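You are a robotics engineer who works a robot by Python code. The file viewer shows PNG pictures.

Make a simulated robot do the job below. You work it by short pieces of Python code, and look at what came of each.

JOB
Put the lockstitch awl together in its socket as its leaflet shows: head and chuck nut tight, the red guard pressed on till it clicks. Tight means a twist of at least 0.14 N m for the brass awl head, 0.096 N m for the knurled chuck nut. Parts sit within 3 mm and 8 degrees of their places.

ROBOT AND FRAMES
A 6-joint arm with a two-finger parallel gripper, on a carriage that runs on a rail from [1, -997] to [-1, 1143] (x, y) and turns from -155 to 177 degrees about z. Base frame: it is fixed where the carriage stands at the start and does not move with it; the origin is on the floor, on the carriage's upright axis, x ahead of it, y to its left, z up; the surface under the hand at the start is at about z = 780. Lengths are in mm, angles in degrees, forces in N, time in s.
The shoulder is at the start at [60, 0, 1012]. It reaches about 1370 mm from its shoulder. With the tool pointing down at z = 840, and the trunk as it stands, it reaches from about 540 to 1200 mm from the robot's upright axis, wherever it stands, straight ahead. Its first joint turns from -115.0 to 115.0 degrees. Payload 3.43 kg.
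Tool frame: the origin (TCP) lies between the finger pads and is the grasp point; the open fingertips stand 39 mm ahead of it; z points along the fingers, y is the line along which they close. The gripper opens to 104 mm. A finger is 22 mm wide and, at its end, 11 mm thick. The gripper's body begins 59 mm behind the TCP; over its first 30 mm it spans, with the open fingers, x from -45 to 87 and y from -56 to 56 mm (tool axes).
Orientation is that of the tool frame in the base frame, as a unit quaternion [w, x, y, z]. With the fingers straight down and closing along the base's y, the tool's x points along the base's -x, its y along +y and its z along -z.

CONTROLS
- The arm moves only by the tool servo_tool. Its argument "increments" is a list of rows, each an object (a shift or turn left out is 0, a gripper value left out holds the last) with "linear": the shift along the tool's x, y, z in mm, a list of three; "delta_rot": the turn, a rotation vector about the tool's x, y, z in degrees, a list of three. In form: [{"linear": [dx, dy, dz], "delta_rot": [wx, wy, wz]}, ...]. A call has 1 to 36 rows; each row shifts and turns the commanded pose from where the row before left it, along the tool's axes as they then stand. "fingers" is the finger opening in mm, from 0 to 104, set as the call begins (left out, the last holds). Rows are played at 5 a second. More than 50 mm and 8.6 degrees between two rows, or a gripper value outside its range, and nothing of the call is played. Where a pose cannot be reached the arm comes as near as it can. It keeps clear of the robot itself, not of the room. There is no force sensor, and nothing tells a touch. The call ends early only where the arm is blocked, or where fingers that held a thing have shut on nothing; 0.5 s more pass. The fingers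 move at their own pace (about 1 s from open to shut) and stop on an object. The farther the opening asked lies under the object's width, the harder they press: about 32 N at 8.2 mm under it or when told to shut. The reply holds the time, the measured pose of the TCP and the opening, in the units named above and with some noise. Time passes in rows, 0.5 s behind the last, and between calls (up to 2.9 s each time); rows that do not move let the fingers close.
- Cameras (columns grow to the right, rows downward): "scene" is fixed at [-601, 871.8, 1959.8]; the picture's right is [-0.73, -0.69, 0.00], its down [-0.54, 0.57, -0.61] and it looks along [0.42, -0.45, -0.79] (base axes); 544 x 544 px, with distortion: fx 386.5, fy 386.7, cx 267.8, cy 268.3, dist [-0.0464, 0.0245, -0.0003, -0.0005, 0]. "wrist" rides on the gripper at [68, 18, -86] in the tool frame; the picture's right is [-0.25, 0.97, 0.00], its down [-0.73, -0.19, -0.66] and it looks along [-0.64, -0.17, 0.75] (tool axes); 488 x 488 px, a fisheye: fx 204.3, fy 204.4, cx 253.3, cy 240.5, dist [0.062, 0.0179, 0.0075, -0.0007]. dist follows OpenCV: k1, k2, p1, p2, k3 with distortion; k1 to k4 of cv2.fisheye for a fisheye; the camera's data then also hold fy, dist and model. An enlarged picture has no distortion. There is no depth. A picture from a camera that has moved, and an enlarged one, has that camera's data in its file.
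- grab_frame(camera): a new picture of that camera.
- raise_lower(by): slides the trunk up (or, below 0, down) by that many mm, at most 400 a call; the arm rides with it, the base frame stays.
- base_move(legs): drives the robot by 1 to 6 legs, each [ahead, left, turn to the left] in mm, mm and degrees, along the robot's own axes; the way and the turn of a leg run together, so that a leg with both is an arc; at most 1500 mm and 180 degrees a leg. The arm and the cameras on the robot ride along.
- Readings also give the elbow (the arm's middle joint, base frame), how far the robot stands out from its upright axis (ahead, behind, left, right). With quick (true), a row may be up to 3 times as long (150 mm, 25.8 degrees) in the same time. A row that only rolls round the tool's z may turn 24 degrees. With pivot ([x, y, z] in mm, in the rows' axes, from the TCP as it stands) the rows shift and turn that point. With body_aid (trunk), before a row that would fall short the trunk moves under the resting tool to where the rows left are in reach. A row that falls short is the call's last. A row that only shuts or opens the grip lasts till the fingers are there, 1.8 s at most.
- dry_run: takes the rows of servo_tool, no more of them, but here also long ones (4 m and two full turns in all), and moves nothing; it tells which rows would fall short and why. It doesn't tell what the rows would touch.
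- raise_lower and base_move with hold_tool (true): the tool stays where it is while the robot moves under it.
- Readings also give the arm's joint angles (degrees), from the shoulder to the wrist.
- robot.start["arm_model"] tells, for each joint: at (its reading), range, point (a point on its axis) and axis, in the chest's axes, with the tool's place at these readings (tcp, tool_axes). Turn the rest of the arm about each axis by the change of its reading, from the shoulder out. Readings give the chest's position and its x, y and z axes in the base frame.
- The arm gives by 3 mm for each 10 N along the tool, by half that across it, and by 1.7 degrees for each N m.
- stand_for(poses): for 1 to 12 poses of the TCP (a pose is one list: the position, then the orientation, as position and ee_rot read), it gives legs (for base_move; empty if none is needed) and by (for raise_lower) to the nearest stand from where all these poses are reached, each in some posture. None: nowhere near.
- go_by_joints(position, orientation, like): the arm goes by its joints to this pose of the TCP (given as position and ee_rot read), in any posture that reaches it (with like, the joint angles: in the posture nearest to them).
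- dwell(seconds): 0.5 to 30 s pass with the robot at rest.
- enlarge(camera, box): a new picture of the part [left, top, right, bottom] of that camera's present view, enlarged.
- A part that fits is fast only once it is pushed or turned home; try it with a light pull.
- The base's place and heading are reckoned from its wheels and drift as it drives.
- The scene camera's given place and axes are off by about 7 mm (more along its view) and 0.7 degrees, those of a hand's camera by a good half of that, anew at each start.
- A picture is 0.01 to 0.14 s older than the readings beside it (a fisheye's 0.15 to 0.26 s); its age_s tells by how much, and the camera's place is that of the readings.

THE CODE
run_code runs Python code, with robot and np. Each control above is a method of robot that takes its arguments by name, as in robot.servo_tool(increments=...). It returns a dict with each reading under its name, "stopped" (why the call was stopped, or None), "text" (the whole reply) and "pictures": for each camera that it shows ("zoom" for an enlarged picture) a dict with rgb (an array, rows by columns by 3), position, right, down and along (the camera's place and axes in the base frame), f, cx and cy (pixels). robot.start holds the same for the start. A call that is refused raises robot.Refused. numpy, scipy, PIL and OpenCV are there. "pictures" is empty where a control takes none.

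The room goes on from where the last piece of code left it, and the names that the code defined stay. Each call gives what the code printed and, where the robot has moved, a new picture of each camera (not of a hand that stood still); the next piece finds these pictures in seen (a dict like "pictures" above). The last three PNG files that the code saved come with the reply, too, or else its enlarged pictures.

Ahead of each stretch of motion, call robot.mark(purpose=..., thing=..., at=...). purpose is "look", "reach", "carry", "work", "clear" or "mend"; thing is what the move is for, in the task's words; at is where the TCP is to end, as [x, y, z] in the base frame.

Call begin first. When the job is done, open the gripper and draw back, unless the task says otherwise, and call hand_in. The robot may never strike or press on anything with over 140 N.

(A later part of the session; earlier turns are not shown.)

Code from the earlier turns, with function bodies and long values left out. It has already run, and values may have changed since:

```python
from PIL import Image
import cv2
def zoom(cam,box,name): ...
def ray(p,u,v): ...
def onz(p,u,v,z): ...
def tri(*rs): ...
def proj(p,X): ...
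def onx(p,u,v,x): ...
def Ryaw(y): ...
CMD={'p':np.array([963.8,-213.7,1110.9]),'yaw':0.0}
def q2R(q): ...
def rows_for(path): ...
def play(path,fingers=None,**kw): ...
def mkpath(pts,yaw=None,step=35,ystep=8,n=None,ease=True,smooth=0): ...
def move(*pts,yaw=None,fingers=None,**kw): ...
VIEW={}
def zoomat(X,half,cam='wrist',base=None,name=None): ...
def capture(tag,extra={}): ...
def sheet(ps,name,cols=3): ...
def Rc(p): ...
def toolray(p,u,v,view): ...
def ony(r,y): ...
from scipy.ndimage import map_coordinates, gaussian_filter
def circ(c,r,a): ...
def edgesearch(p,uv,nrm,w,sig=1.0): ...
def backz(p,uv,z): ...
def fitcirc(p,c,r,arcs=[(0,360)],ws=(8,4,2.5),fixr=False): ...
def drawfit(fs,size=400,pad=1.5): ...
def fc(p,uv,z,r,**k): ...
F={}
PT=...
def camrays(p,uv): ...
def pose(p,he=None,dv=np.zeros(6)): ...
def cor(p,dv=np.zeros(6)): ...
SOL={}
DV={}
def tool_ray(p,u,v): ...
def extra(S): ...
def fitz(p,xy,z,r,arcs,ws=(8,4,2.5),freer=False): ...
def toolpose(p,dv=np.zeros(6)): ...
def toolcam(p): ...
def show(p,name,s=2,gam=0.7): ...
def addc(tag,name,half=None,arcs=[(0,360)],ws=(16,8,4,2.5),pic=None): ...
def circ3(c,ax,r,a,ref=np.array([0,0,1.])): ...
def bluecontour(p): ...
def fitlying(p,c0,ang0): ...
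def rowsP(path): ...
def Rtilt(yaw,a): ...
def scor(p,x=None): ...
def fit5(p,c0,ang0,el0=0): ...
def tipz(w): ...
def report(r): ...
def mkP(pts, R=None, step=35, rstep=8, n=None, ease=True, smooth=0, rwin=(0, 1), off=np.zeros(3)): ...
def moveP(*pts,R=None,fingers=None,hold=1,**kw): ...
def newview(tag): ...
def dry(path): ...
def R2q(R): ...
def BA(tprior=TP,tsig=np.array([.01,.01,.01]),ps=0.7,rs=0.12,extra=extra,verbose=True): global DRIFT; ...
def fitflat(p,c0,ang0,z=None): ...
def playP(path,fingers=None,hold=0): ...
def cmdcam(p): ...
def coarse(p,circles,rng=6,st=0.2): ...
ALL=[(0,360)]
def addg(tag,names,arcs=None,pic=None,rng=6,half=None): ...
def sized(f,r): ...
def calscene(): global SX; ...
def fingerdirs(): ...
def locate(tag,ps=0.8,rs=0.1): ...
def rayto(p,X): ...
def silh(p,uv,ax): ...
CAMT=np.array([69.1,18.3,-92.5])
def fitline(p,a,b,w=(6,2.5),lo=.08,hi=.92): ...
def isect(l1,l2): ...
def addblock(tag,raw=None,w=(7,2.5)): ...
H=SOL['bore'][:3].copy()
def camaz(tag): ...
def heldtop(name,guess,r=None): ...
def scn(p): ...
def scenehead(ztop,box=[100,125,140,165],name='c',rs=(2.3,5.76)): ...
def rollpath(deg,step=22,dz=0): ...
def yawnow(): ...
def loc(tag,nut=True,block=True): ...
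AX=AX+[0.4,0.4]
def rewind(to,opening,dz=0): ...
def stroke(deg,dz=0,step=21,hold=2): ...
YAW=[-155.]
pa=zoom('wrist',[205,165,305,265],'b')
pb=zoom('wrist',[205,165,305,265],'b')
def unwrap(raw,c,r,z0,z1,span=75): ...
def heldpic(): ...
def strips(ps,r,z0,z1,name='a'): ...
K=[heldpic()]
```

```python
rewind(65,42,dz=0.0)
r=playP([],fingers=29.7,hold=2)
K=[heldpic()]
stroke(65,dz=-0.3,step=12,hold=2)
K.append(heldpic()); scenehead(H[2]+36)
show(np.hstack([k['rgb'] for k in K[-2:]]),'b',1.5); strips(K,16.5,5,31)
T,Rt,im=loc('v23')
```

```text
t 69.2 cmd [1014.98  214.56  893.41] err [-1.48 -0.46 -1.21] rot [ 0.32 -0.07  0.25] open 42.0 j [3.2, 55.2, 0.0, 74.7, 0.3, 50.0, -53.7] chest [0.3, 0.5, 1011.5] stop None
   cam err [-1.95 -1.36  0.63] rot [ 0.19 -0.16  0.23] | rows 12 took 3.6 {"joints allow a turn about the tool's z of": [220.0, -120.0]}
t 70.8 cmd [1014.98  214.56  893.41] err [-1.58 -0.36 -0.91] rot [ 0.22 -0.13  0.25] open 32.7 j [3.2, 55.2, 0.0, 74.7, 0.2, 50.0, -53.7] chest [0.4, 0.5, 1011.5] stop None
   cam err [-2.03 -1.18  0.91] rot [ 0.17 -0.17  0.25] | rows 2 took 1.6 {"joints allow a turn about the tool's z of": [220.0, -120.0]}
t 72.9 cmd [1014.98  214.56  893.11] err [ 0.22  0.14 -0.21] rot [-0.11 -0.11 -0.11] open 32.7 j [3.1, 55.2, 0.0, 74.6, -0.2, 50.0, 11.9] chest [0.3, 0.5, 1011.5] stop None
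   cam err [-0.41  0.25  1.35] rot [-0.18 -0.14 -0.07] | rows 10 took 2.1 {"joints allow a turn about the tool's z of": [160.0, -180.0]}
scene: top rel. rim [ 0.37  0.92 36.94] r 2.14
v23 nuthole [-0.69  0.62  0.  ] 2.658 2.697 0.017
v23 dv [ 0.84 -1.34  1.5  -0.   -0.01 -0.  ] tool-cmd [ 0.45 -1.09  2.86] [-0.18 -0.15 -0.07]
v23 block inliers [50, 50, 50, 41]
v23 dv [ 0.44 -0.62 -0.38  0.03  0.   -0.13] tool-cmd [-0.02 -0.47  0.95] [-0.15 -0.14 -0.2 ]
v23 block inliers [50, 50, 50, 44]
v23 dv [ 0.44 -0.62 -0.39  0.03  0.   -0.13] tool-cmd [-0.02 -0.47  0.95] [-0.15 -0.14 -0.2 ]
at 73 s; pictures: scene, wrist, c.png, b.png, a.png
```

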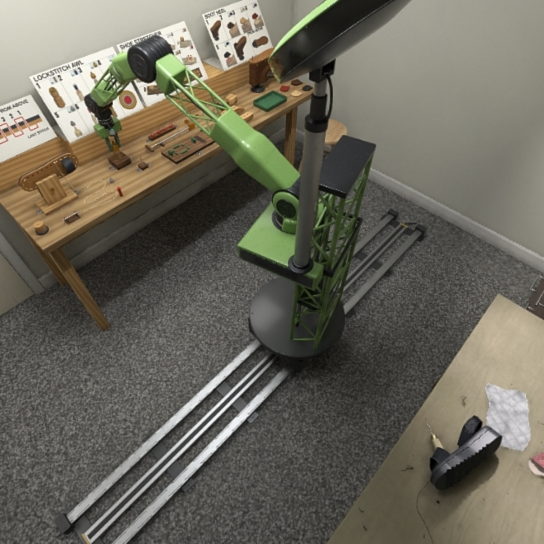

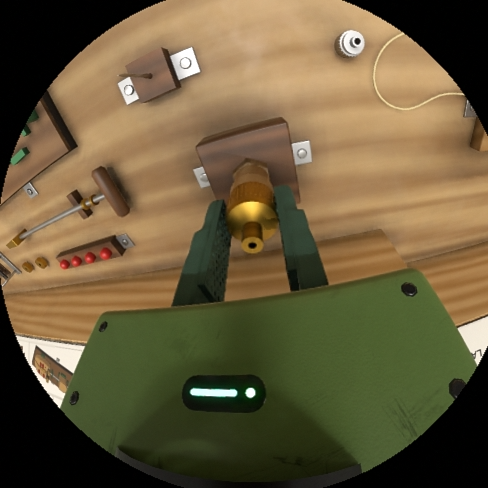

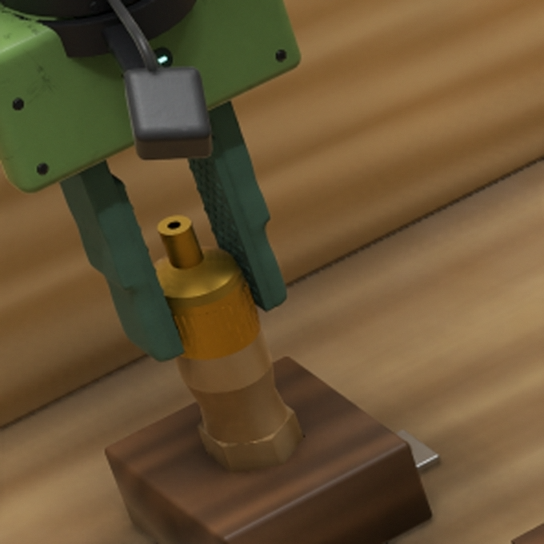

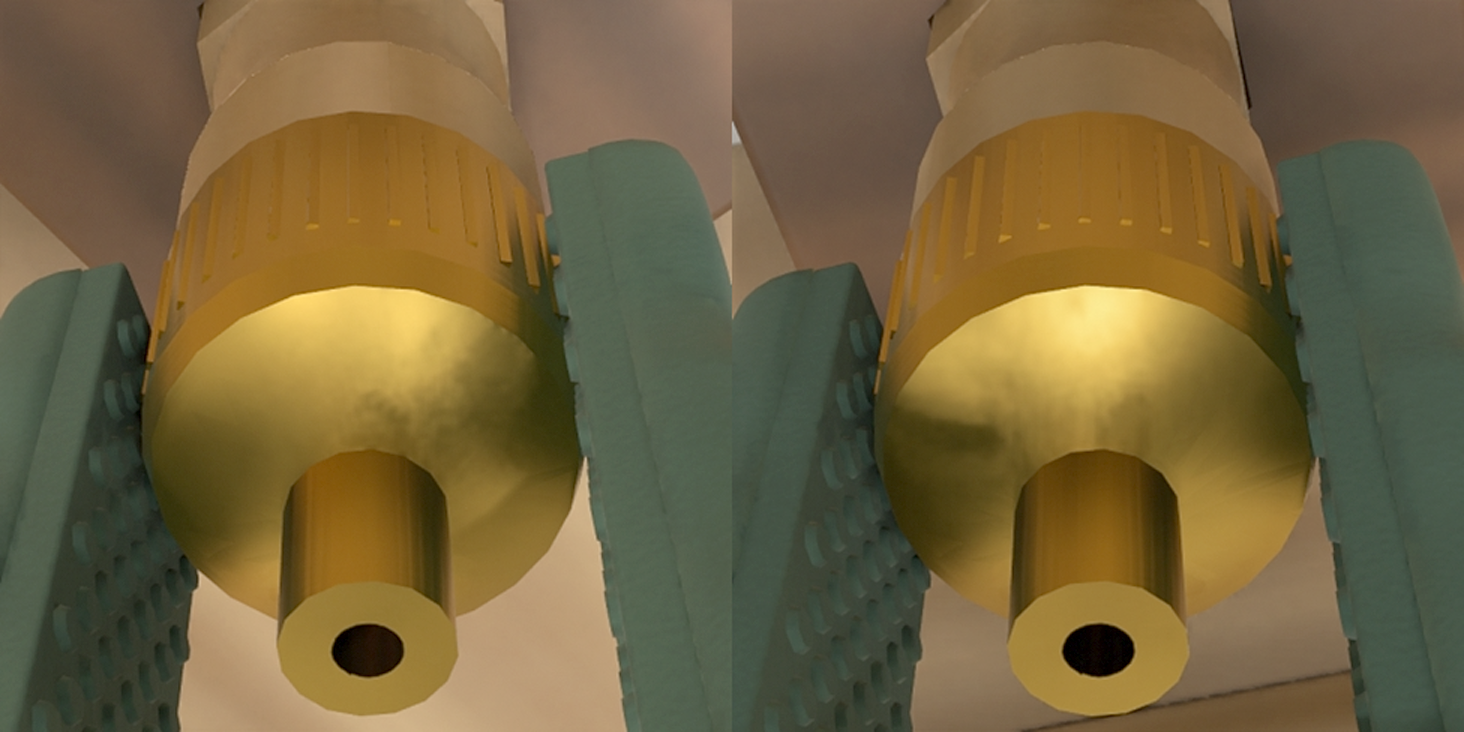

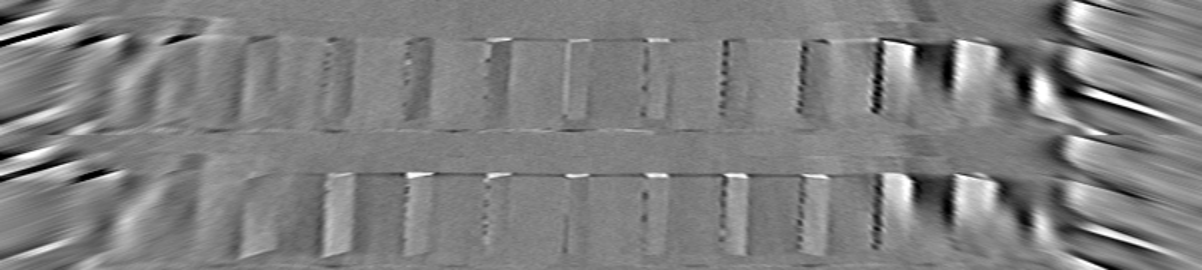

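```python
stroke(55,dz=-0.2,step=12,hold=2)
K.append(heldpic()); scenehead(H[2]+36)
show(np.hstack([k['rgb'] for k in K[-2:]]),'b',1.5); strips(K,16.5,5,31)
T,Rt,im=loc('v24')
```

```text
t 75.4 cmd [1014.98  214.56  892.91] err [-0.18  0.74  1.09] rot [-0.05 -0.1   0.08] open 32.7 j [3.1, 55.3, 0.0, 74.5, 0.0, 50.3, 66.6] chest [0.1, 0.5, 1011.5] stop None
   cam err [-0.24 -0.17  2.76] rot [0.01 0.13 0.14] | rows 9 took 2.5 {"joints allow a turn about the tool's z of": [100.0, -240.0]}
scene: top rel. rim [ 0.01  0.03 37.06] r 2.15
v24 nuthole [-0.56 -0.23  0.  ] 2.671 2.697 0.013
v24 dv [ 0.98 -0.02  1.15  0.   -0.   -0.  ] tool-cmd [ 0.75 -0.19  3.91] [0.01 0.13 0.13]
v24 block inliers [50, 50, 50, 40]
v24 dv [ 0.17  0.22 -0.91  0.01  0.02 -0.16] tool-cmd [-0.28 -0.01  1.83] [ 0.01  0.15 -0.02]
v24 block inliers [50, 50, 50, 39]
v24 dv [ 0.18  0.21 -0.88  0.01  0.02 -0.16] tool-cmd [-0.26 -0.02  1.86] [ 0.02  0.15 -0.02]
at 75 s; pictures: scene, wrist, c.png, b.png, a.png
```

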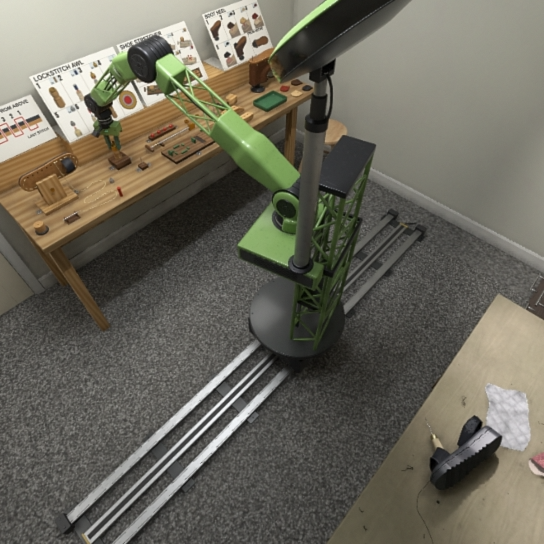

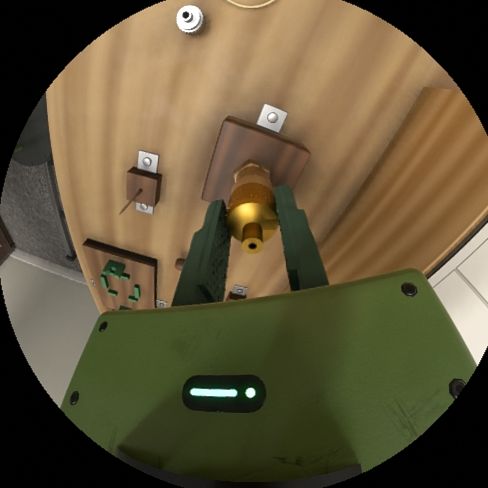

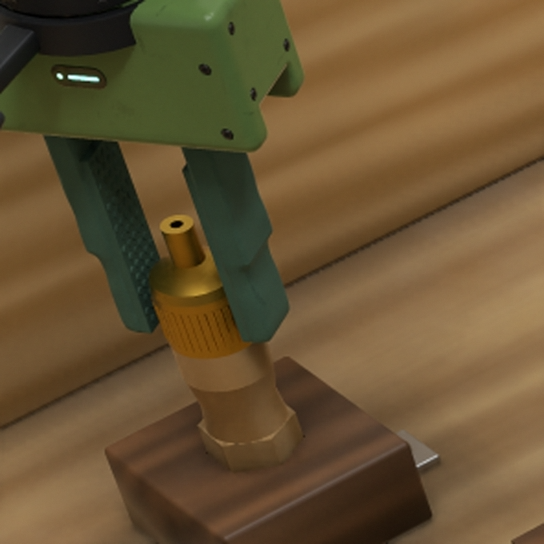

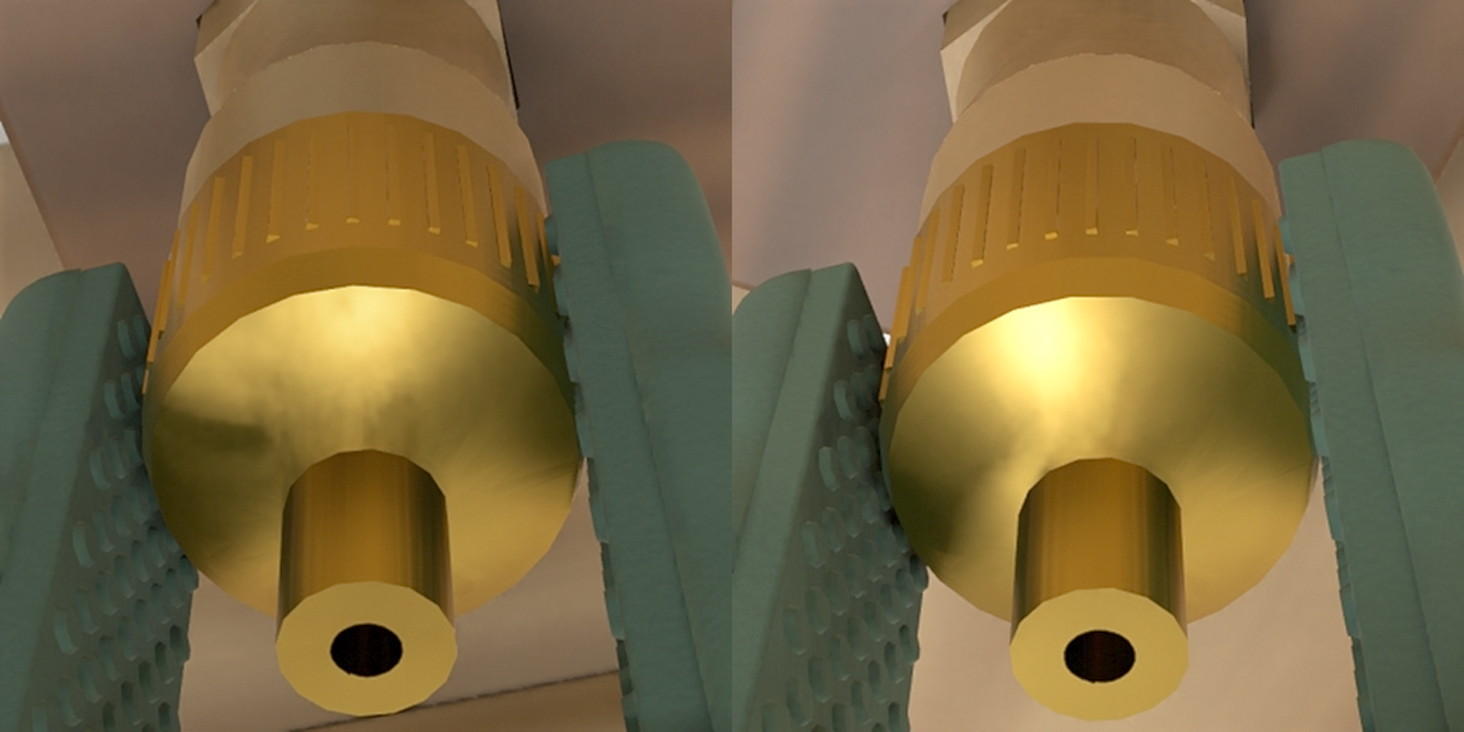

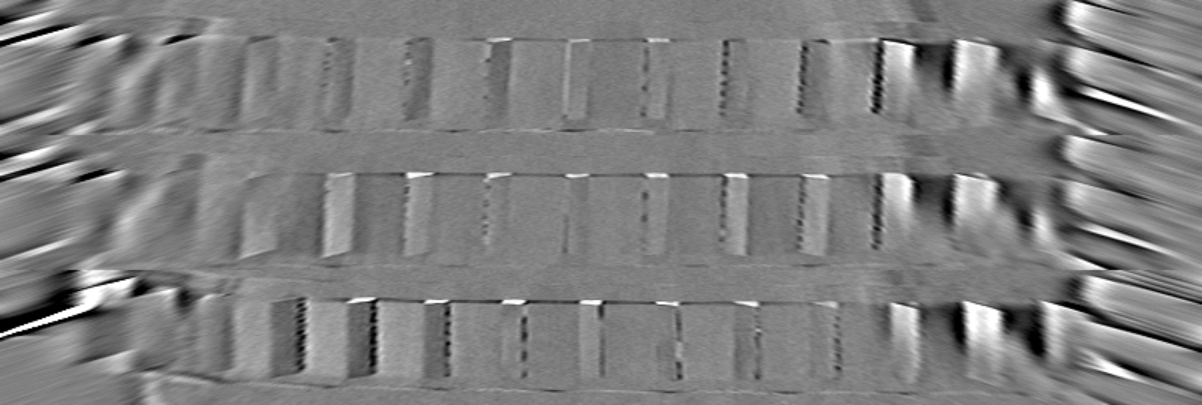

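```python
path=[(CMD['p'],CMD['R'])]*2+rollpath(15,5)
r=playP(path,fingers=26.5,hold=1); YAW[0]-=15
K.append(heldpic()); scenehead(H[2]+36)
show(np.hstack([k['rgb'] for k in K[-2:]]),'b',1.5); strips(K[-2:],16.5,5,31)
T,Rt,im=loc('v25')
```

```text
t 77.4 cmd [1014.98  214.56  892.91] err [-0.38  1.14  0.79] rot [ 0.03 -0.16  0.68] open 32.7 j [3.1, 55.2, 0.0, 74.7, 0.1, 49.9, 81.0] chest [0.3, 0.6, 1011.4] stop None
   cam err [-0.5   0.13  0.65] rot [ 0.08 -0.11  0.66] | rows 8 took 2.0 {"joints allow a turn about the tool's z of": [90.0, -250.0]}
scene: top rel. rim [-0.11 -0.27 36.8 ] r 2.11
v25 nuthole [ 0.41 -0.66  0.  ] 2.634 2.697 0.025
v25 dv [ 0.83  0.11  2.58  0.01  0.01 -0.  ] tool-cmd [0.31 0.26 3.21] [ 0.09 -0.1   0.66]
v25 block inliers [50, 50, 50, 41]
v25 dv [ 0.12  0.26  1.03  0.02  0.03 -0.08] tool-cmd [-0.52  0.42  1.65] [ 0.1  -0.08  0.58]
v25 block inliers [50, 50, 50, 40]
v25 dv [ 0.09  0.26  0.97  0.02  0.03 -0.09] tool-cmd [-0.56  0.41  1.6 ] [ 0.1  -0.08  0.57]
at 77 s; pictures: scene, wrist, c.png, b.png, a.png
```

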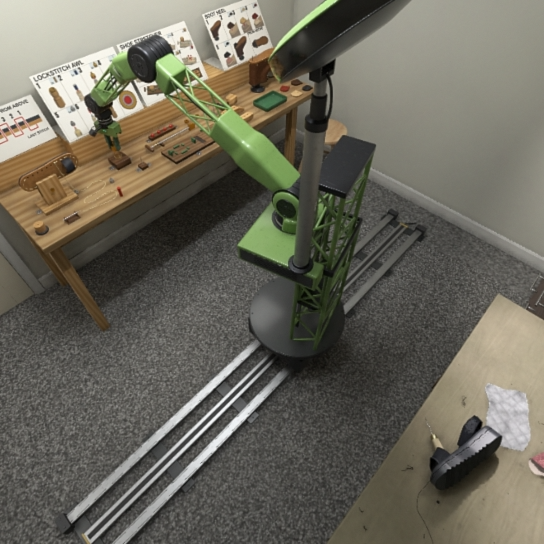

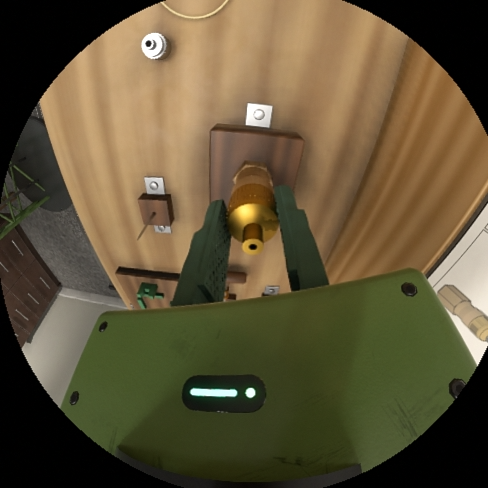

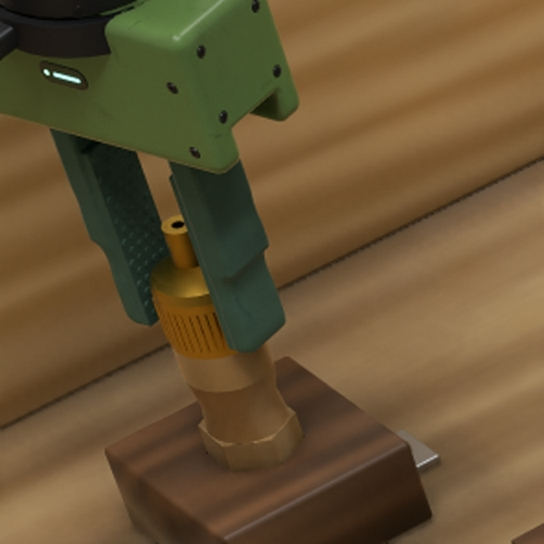

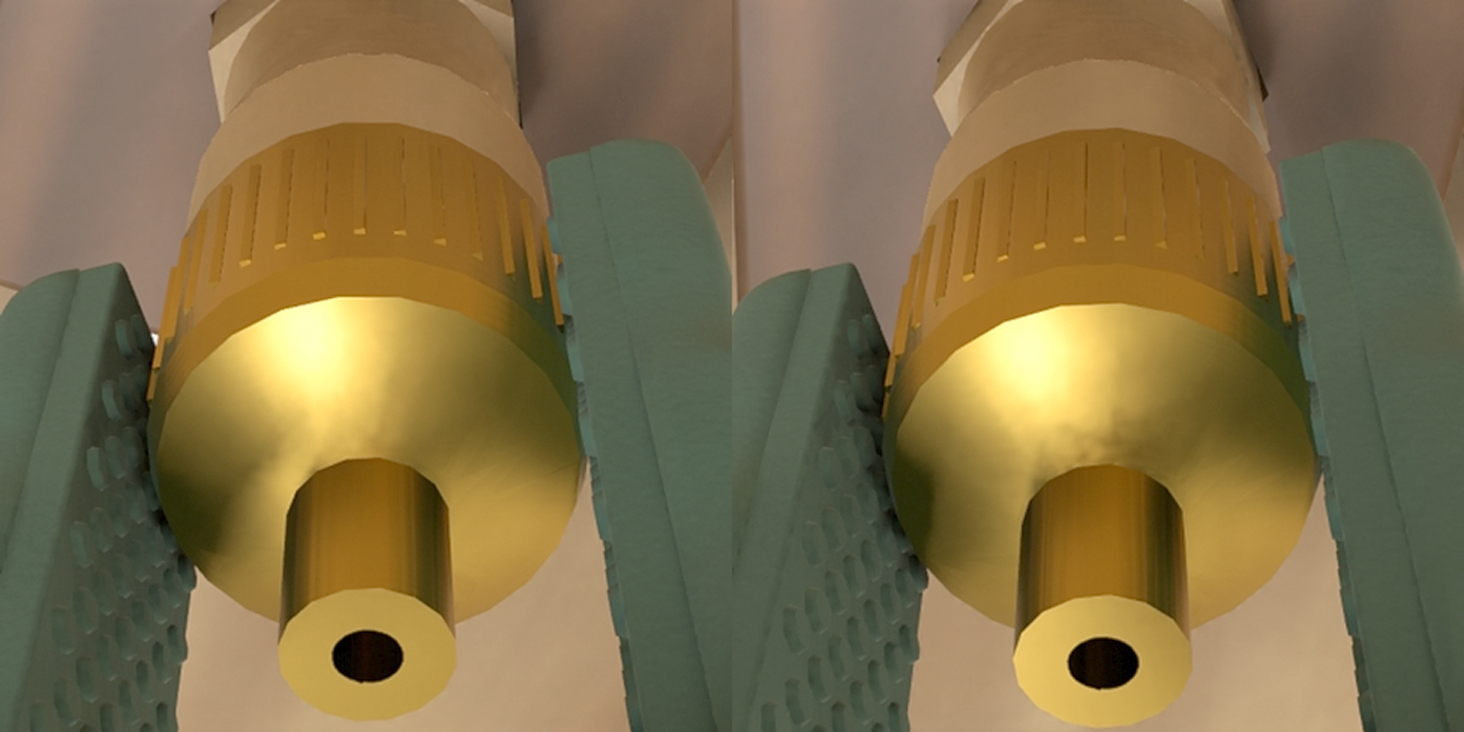

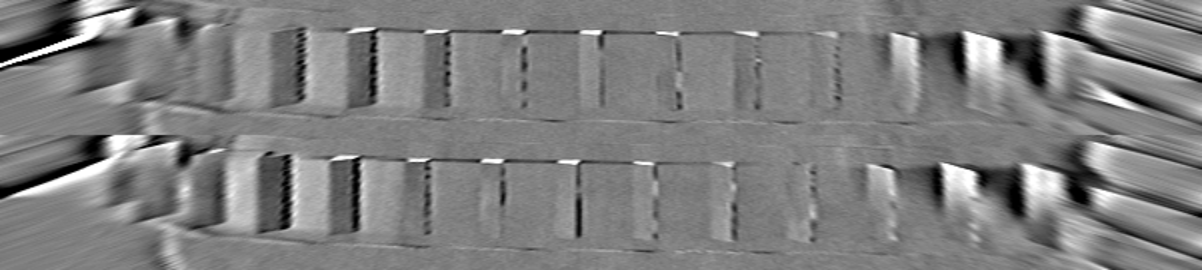

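```python
robot.mark(purpose='clear',thing='brass awl head',at=[float(AX[0]),float(AX[1]),945.])
path=[(CMD['p'],CMD['R'])]*2+mkP((np.r_[AX,945],),step=18)
r=playP(path,fingers=46,hold=2)
T,Rt,im=loc('v26'); v26=VIEW['v26']
X=scenehead(H[2]+36)
def holeview(tag,X,rs=(2.3,5.76),arcs=(ALL,ALL)):
    b=cor(VIEW[tag]['full'],DV[tag]); raw=zoomat(X,32,base=b); p=cor(raw,DV[tag])
    o=coarse(p,[(X,q,a) for q,a in zip(rs,arcs)],4); fs=[fitcirc(p,X+o,q,arcs=a,ws=(4,2.5,2),fixr=(a!=ALL)) for q,a in zip(rs,arcs)]
    print('hole',[(f['c']-H,round(f['r'],3)) for f in fs]); return fs
fs=holeview('v26',X); F['v26','hole2'],F['v26','top2']=fs
ps=scn(seen['scene']); X2,e_=tri(rayto(ps,X),rayto(fs[0]['p'],fs[0]['c'])); print('tri',X2-H,e_)
sheet([drawfit(fs,500,3)],'a',1)
```

```text
t 79.5 cmd [1014.98  214.56  945.  ] err [-1.28  0.14 -0.5 ] rot [ 0.19 -0.13  0.2 ] open 46.2 j [3.2, 52.7, 0.0, 73.5, 0.1, 53.6, 81.5] chest [0.1, 0.5, 1011.5] stop None
   cam err [-0.53  1.11  0.44] rot [ 0.17 -0.08  0.18] | rows 8 took 2.1 {"joints allow a turn about the tool's z of": [90.0, -250.0]}
v26 nuthole [-0.99  1.59  0.  ] 2.702 2.697 0.018
v26 dv [ 0.75 -1.4  -0.43 -0.03 -0.02  0.01] tool-cmd [ 0.25 -0.33  0.04] [ 0.15 -0.09  0.18]
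v26 block inliers [50, 50, 50, 38]
v26 dv [ 0.61 -1.39 -0.68 -0.08 -0.   -0.15] tool-cmd [-0.1  -0.41 -0.15] [ 0.1  -0.08  0.03]
v26 block inliers [50, 50, 50, 41]
v26 dv [ 0.61 -1.39 -0.68 -0.07 -0.   -0.14] tool-cmd [-0.1  -0.42 -0.15] [ 0.1  -0.08  0.03]
scene: top rel. rim [ 0.02  0.05 35.8 ] r 2.16
hole [(array([-0.03, -0.45, 35.8 ]), np.float64(2.322)), (array([-0.03, -0.46, 35.8 ]), np.float64(5.797))]
tri [-0.03 -0.13 35.93] [0.22, 0.22]
at 79 s; pictures: scene, wrist, c.png, a.png
```

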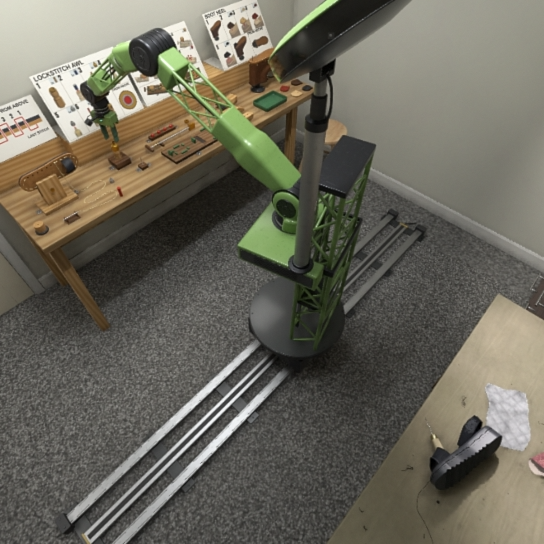

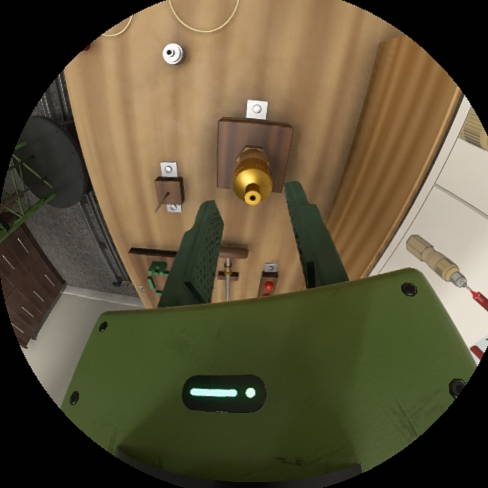

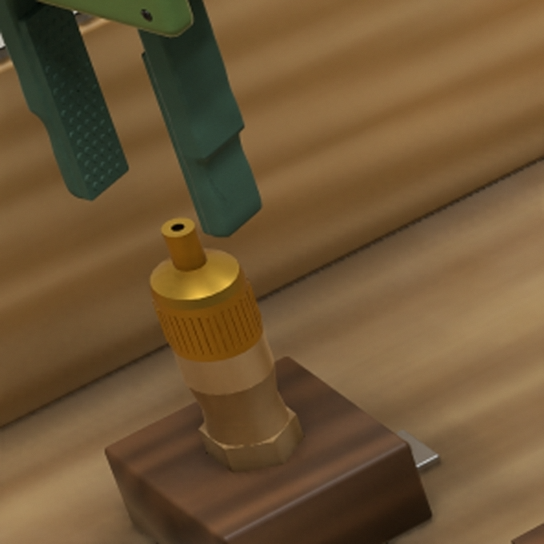

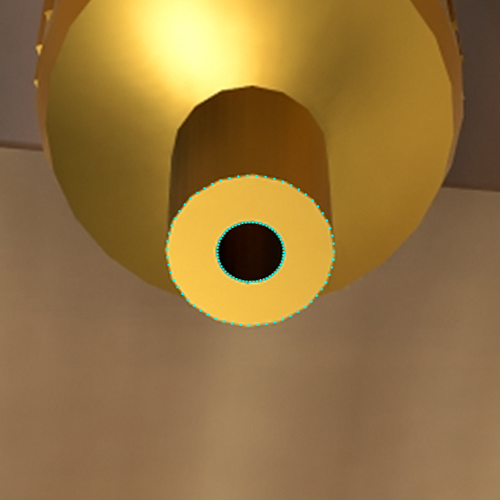

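```python
HOLE=X2.copy(); SOL['hole2']=np.r_[X2,2.3]; SOL['top2']=np.r_[X2,5.76]
NT=SOL['ntip'].copy(); OFF=np.array([-0.1,-0.4,0.7])
Pn=np.r_[NT[:2],823+tipz(3)]-OFF
robot.mark(purpose='reach',thing='needle',at=[float(v) for v in Pn])
r=moveP([950,178,950],Pn+[0,0,75],Pn+[0,0,33],R=Ryaw(-80),fingers=26,smooth=3,step=24,hold=2); YAW[0]=-80.
T,Rt,im=loc('v27',nut=False); v27=VIEW['v27']
v27['n']=zoomat(NT-[0,0,22],40,base=cor(v27['full'],DV['v27'])); p=cor(v27['n'],DV['v27'])
print('needle tip in tool',Rt.T@(NT-T),2*proj(p,NT)+.5); show(v27['n'],'a',2,1)
```

```text
t 81.7 cmd [905.59 153.75 878.1 ] err [-1.29 -0.95  1.3 ] rot [ 0.07  0.09 -0.02] open 26.2 j [5.7, 48.4, 0.0, 95.1, 0.1, 36.5, 89.1] chest [0.2, 0.5, 1011.5] stop None
   cam err [-0.99  0.01  1.69] rot [ 0.05  0.13 -0.02] | rows 11 took 2.2 {"joints allow a turn about the tool's z of": [80.0, -260.0]}
v27 block inliers [28, 50, 34, 37]
v27 dv [ 0.42 -0.34  0.06 -0.   -0.    0.02] tool-cmd [-0.53 -0.34  1.76] [0.04 0.12 0.  ]
v27 block inliers [34, 50, 31, 40]
v27 dv [ 0.4  -0.37 -0.   -0.01 -0.    0.03] tool-cmd [-0.54 -0.37  1.7 ] [0.04 0.12 0.01]
needle tip in tool [-0.15  0.5  34.9 ] [488.14 668.22]
at 82 s; pictures: scene, wrist, a.png
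```

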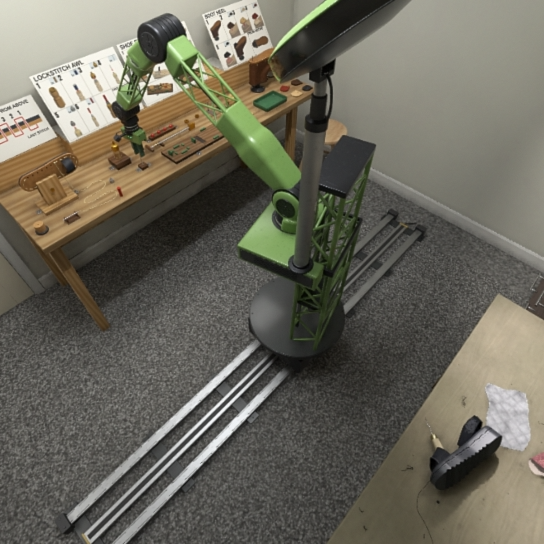

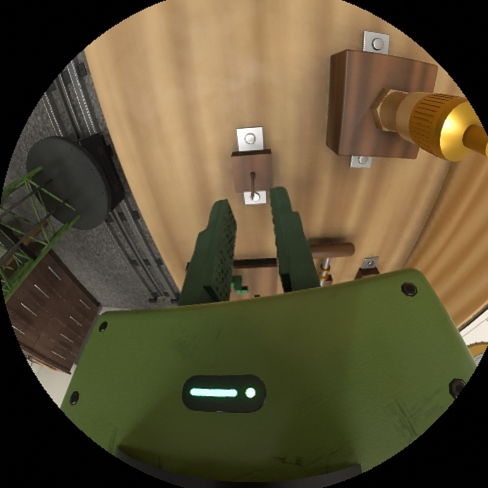

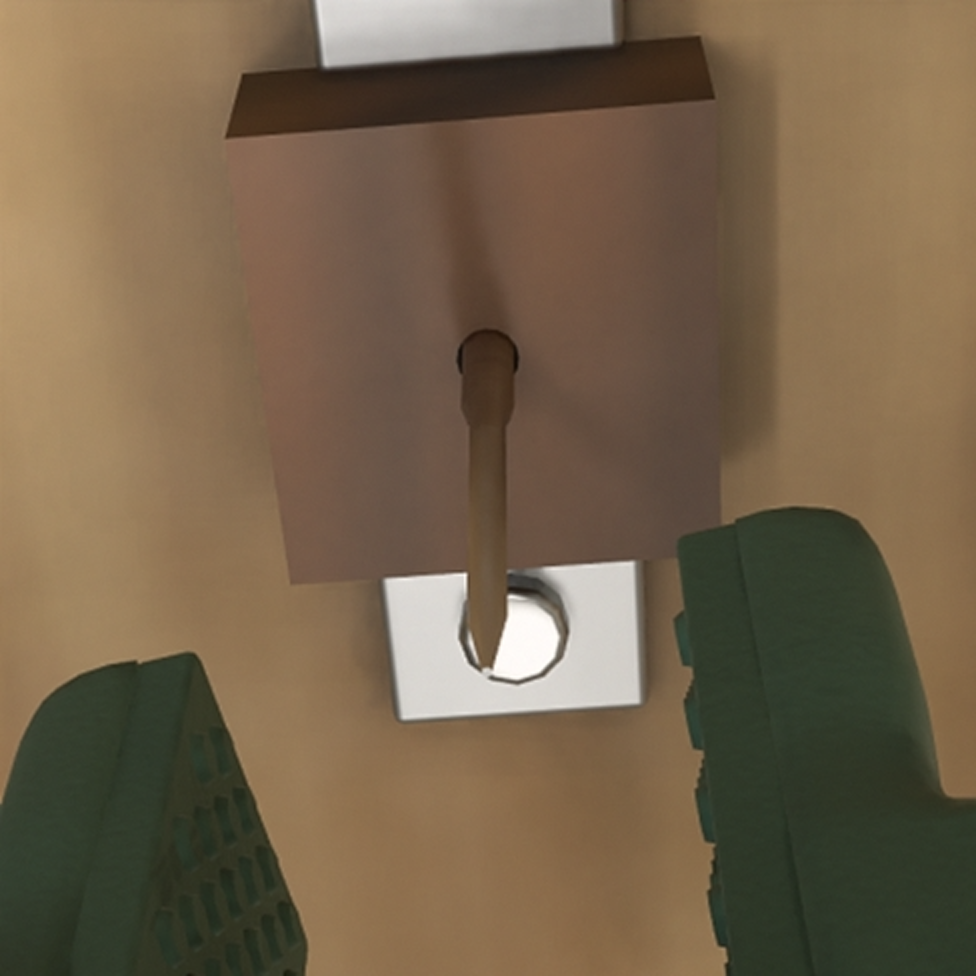

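```python
Pn=Pn+[0.35,0.0,-0.3]
r=moveP(Pn,step=12,hold=3)
T,Rt,im=loc('v28',nut=False); v28=VIEW['v28']
v28['n']=zoomat(NT-[0,0,26],44,base=cor(v28['full'],DV['v28'])); p=cor(v28['n'],DV['v28'])
print('needle tip in tool',Rt.T@(NT-T),2*proj(p,NT)+.5); show(v28['n'],'a',2,1)
```

```text
t 83.2 cmd [905.94 153.75 844.8 ] err [-0.84 -0.15 -0.6 ] rot [0.07 0.09 0.07] open 26.2 j [5.7, 50.5, 0.0, 95.5, 0.1, 34.0, 89.1] chest [0.2, 0.5, 1011.5] stop None
   cam err [1.36 0.81 1.7 ] rot [ 0.05  0.05 -0.03] | rows 7 took 1.5 {"joints allow a turn about the tool's z of": [80.0, -260.0]}
v28 block inliers [13, 50, 7, 46]
v28 dv [0. 0. 0. 0. 0. 0.] tool-cmd [1.36 0.81 1.7 ] [ 0.05  0.05 -0.03]
v28 block inliers [7, 0, 0, 46]
v28 dv [0. 0. 0. 0. 0. 0.] tool-cmd [1.36 0.81 1.7 ] [ 0.05  0.05 -0.03]
needle tip in tool [-0.88 -1.99  1.61] [481.73 754.49]
at 83 s; pictures: scene, wrist, a.png
```

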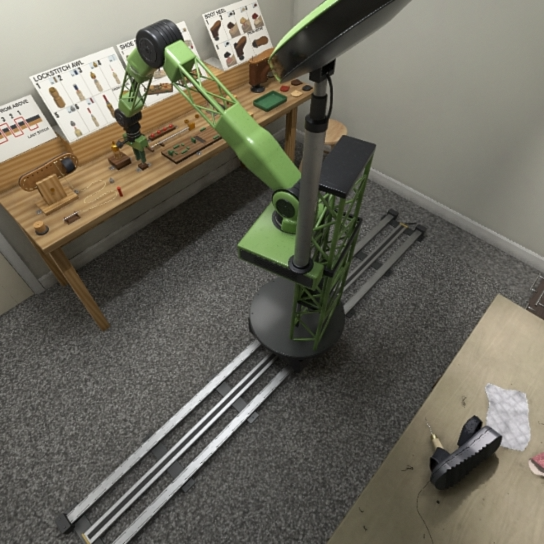

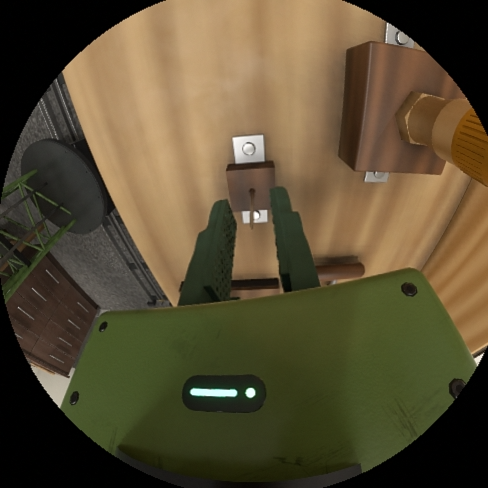

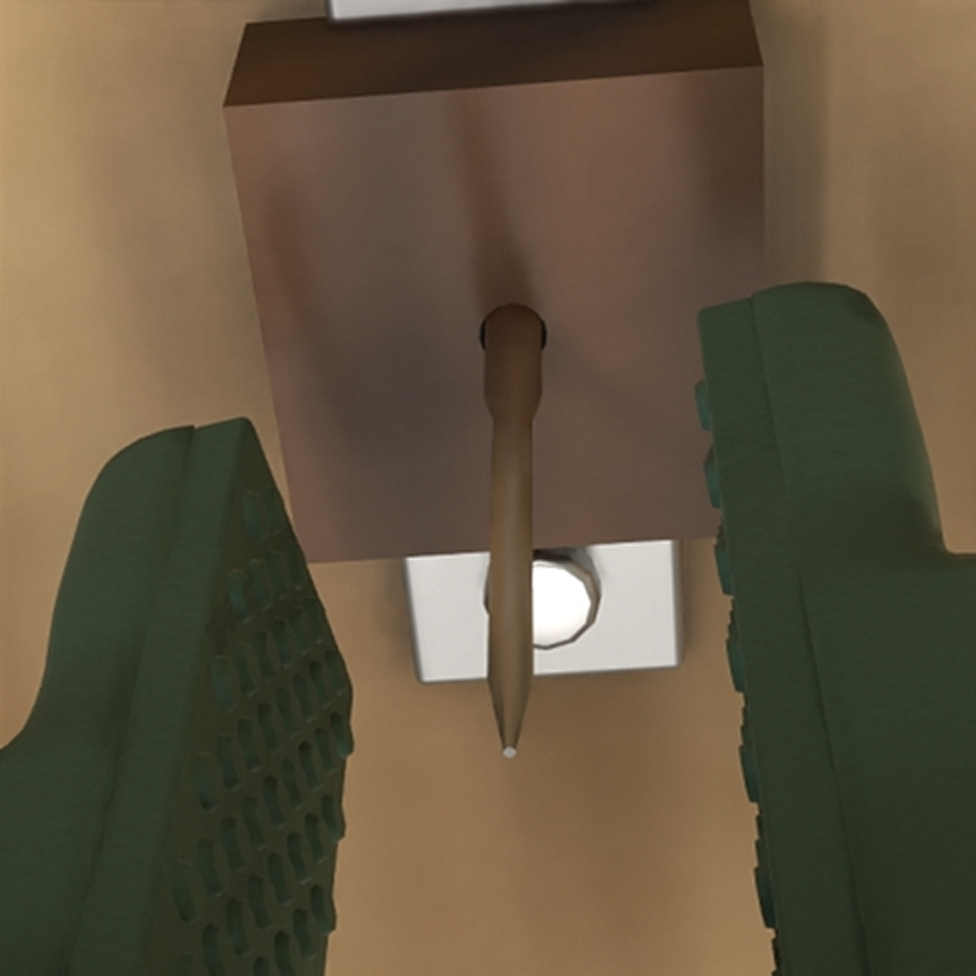

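```python
h=lambda u,v:(u/2-.25,v/2-.25)
PT['v28','ntip']=(v28['n'],h(509.5,751.5)); PT['v28','nb01']=(v28['n'],h(223,106)); PT['v28','nb11']=(v28['n'],h(763,66))
locate('v28',ps=1.5); T,Rt=toolpose(v28['full'],DV['v28']); e=Rt.T@(NT-T); print('tip in tool',e)
p=cor(v28['n'],DV['v28']); 
for a,b_ in [((484,380),(542,380)),((490,500),(532,500))]: print([silh(p,h(*q),NT) for q in (a,b_)])
if abs(e[1])<0.45:
    r=playP([],fingers=0,hold=3)
    v29=newview('v29'); v29['n']=zoom('wrist',[208,150,296,238],'b'); show(v29['n'],'b',2)
    sc=zoom('scene',[125,145,155,175],'c')
```

```text
v28 dv [-1.62 -1.07 -1.31 -0.03  0.08  0.03] tool-cmd [-0.36 -0.31  0.43] [ 0.02  0.14 -0.  ]
tip in tool [-0.07 -0.11  0.34]
[(2.1, 22.76), (1.92, 22.65)]
[(1.47, 38.58), (1.2, 38.51)]
t 84.4 cmd [905.94 153.75 844.8 ] err [-0.74 -0.15 -0.6 ] rot [0.07 0.09 0.07] open 2.4 j [5.7, 50.5, 0.0, 95.4, 0.1, 34.0, 89.1] chest [0.2, 0.5, 1011.5] stop None
   cam err [1.46 0.8  1.6 ] rot [ 0.04  0.06 -0.03] | rows 3 took 1.2 {"joints allow a turn about the tool's z of": [80.0, -260.0]}
at 84 s; pictures: scene, wrist, b.png, c.png
```

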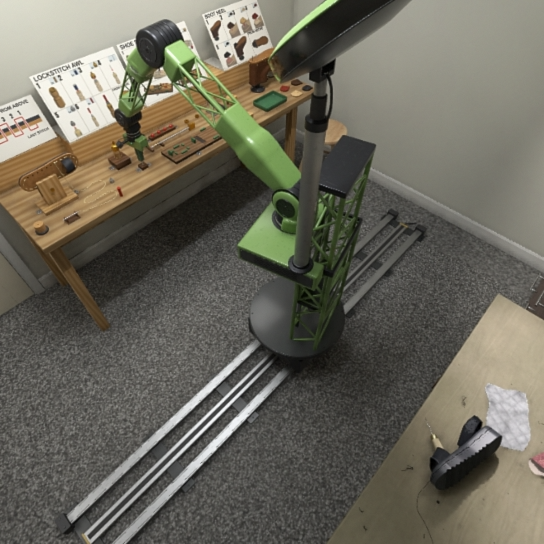

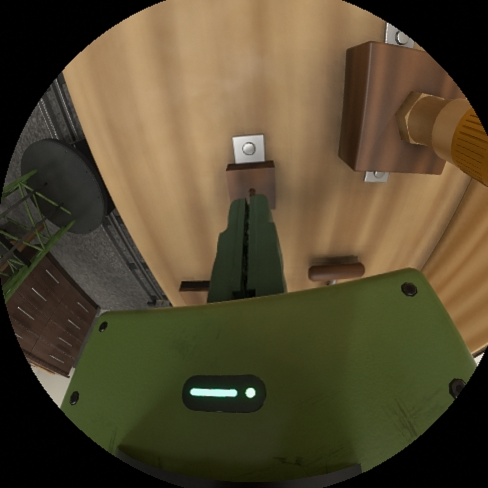

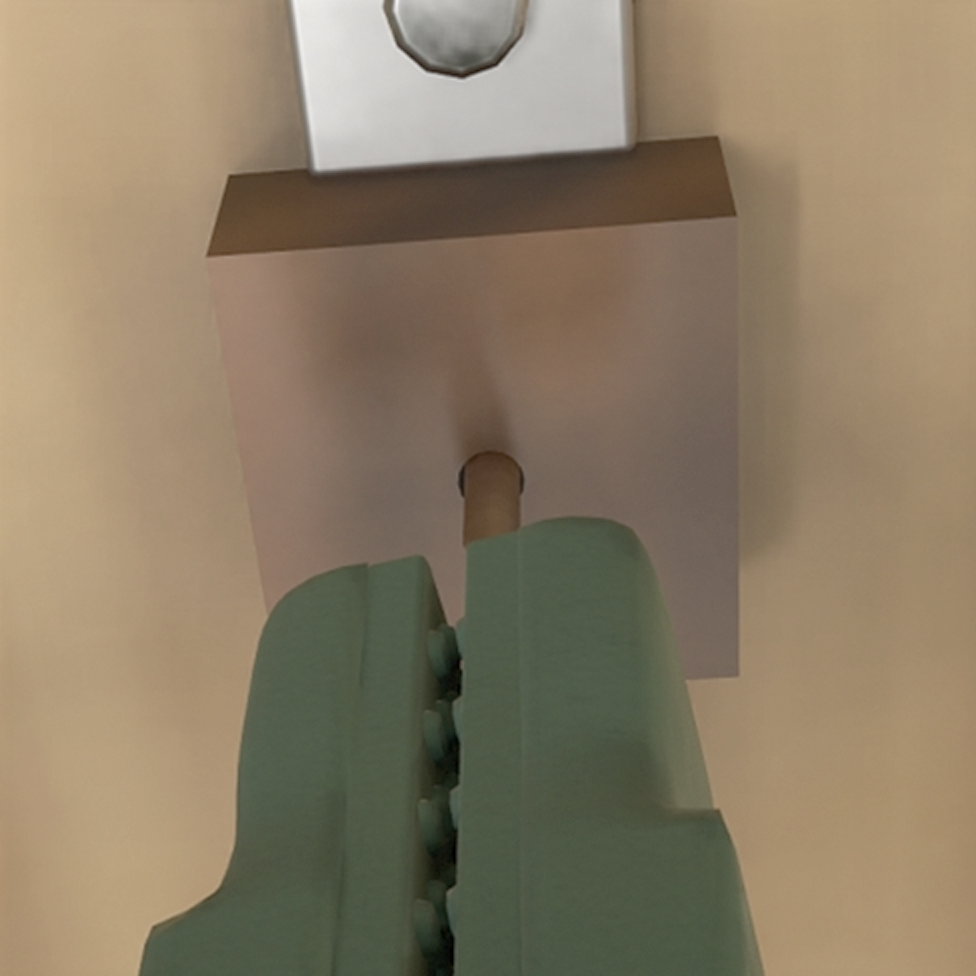

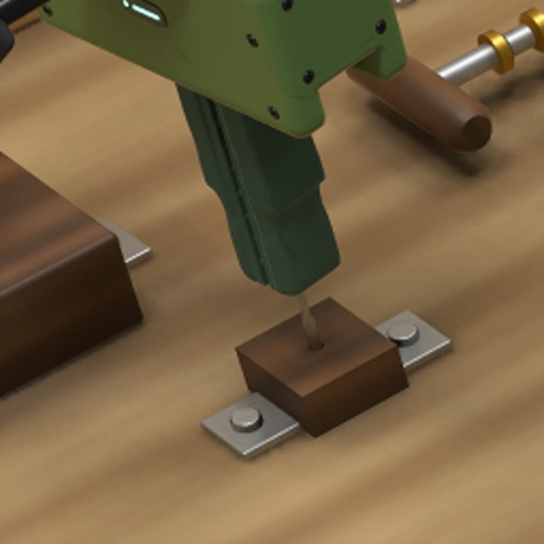

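```python
OFF=np.array([-0.2,-0.4,0.6])
Pa=np.r_[HOLE[:2],982]-OFF
robot.mark(purpose='carry',thing='needle',at=[float(Pa[0]),float(Pa[1]),952.])
P=CMD['p'].copy(); R=CMD['R']
pre=[(P+[0,0,z],R) for z in (3,9,17)]
sv=CMD['p']; CMD['p']=pre[-1][0]
path=pre+mkP((P+[0,0,150],[985,197,1008],Pa+[0,0,18],Pa),smooth=3,step=28); CMD['p']=sv
r=playP(path,hold=3)
T,Rt,im=loc('v30'); v30=VIEW['v30']
fs=holeview('v30',HOLE,arcs=(ALL,[(camaz('v30')-120,camaz('v30')+120)]))
v30['n']=zoom('wrist',[228,160,276,208],'b'); show(v30['n'],'b',2)
sc=zoom('scene',[101,128,125,152],'c'); v30['sc']=sc; show(sc,'c',1.6,1)
```

```text
t 87.9 cmd [1015.65  213.73  981.4 ] err [-1.15  0.27  0.1 ] rot [0.07 0.09 0.07] open 2.4 j [3.2, 51.1, 0.0, 72.1, 0.1, 56.8, 91.6] chest [0.2, 0.5, 1011.5] stop None
   cam err [-0.1   0.93  0.17] rot [0.06 0.08 0.12] | rows 17 took 3.5 {"joints allow a turn about the tool's z of": [80.0, -260.0]}
v30 nuthole [0.61 0.4  0.  ] 2.676 2.697 0.007
v30 dv [-0.27 -0.46  0.71 -0.01  0.01  0.  ] tool-cmd [-0.38  0.46  0.9 ] [0.05 0.09 0.13]
v30 block inliers [50, 50, 50, 44]
v30 dv [-0.24 -0.47  0.9  -0.06  0.02 -0.13] tool-cmd [-0.54  0.38  1.14] [ 0.01  0.1  -0.  ]
v30 block inliers [50, 50, 50, 44]
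v30 dv [-0.25 -0.47  0.89 -0.06  0.02 -0.13] tool-cmd [-0.54  0.38  1.14] [ 0.   0.1 -0. ]
hole [(array([ 0.01, -0.12, 35.93]), np.float64(2.314)), (array([ 0.01, -0.09, 35.93]), 5.76)]
at 88 s; pictures: scene, wrist, b.png, c.png
```

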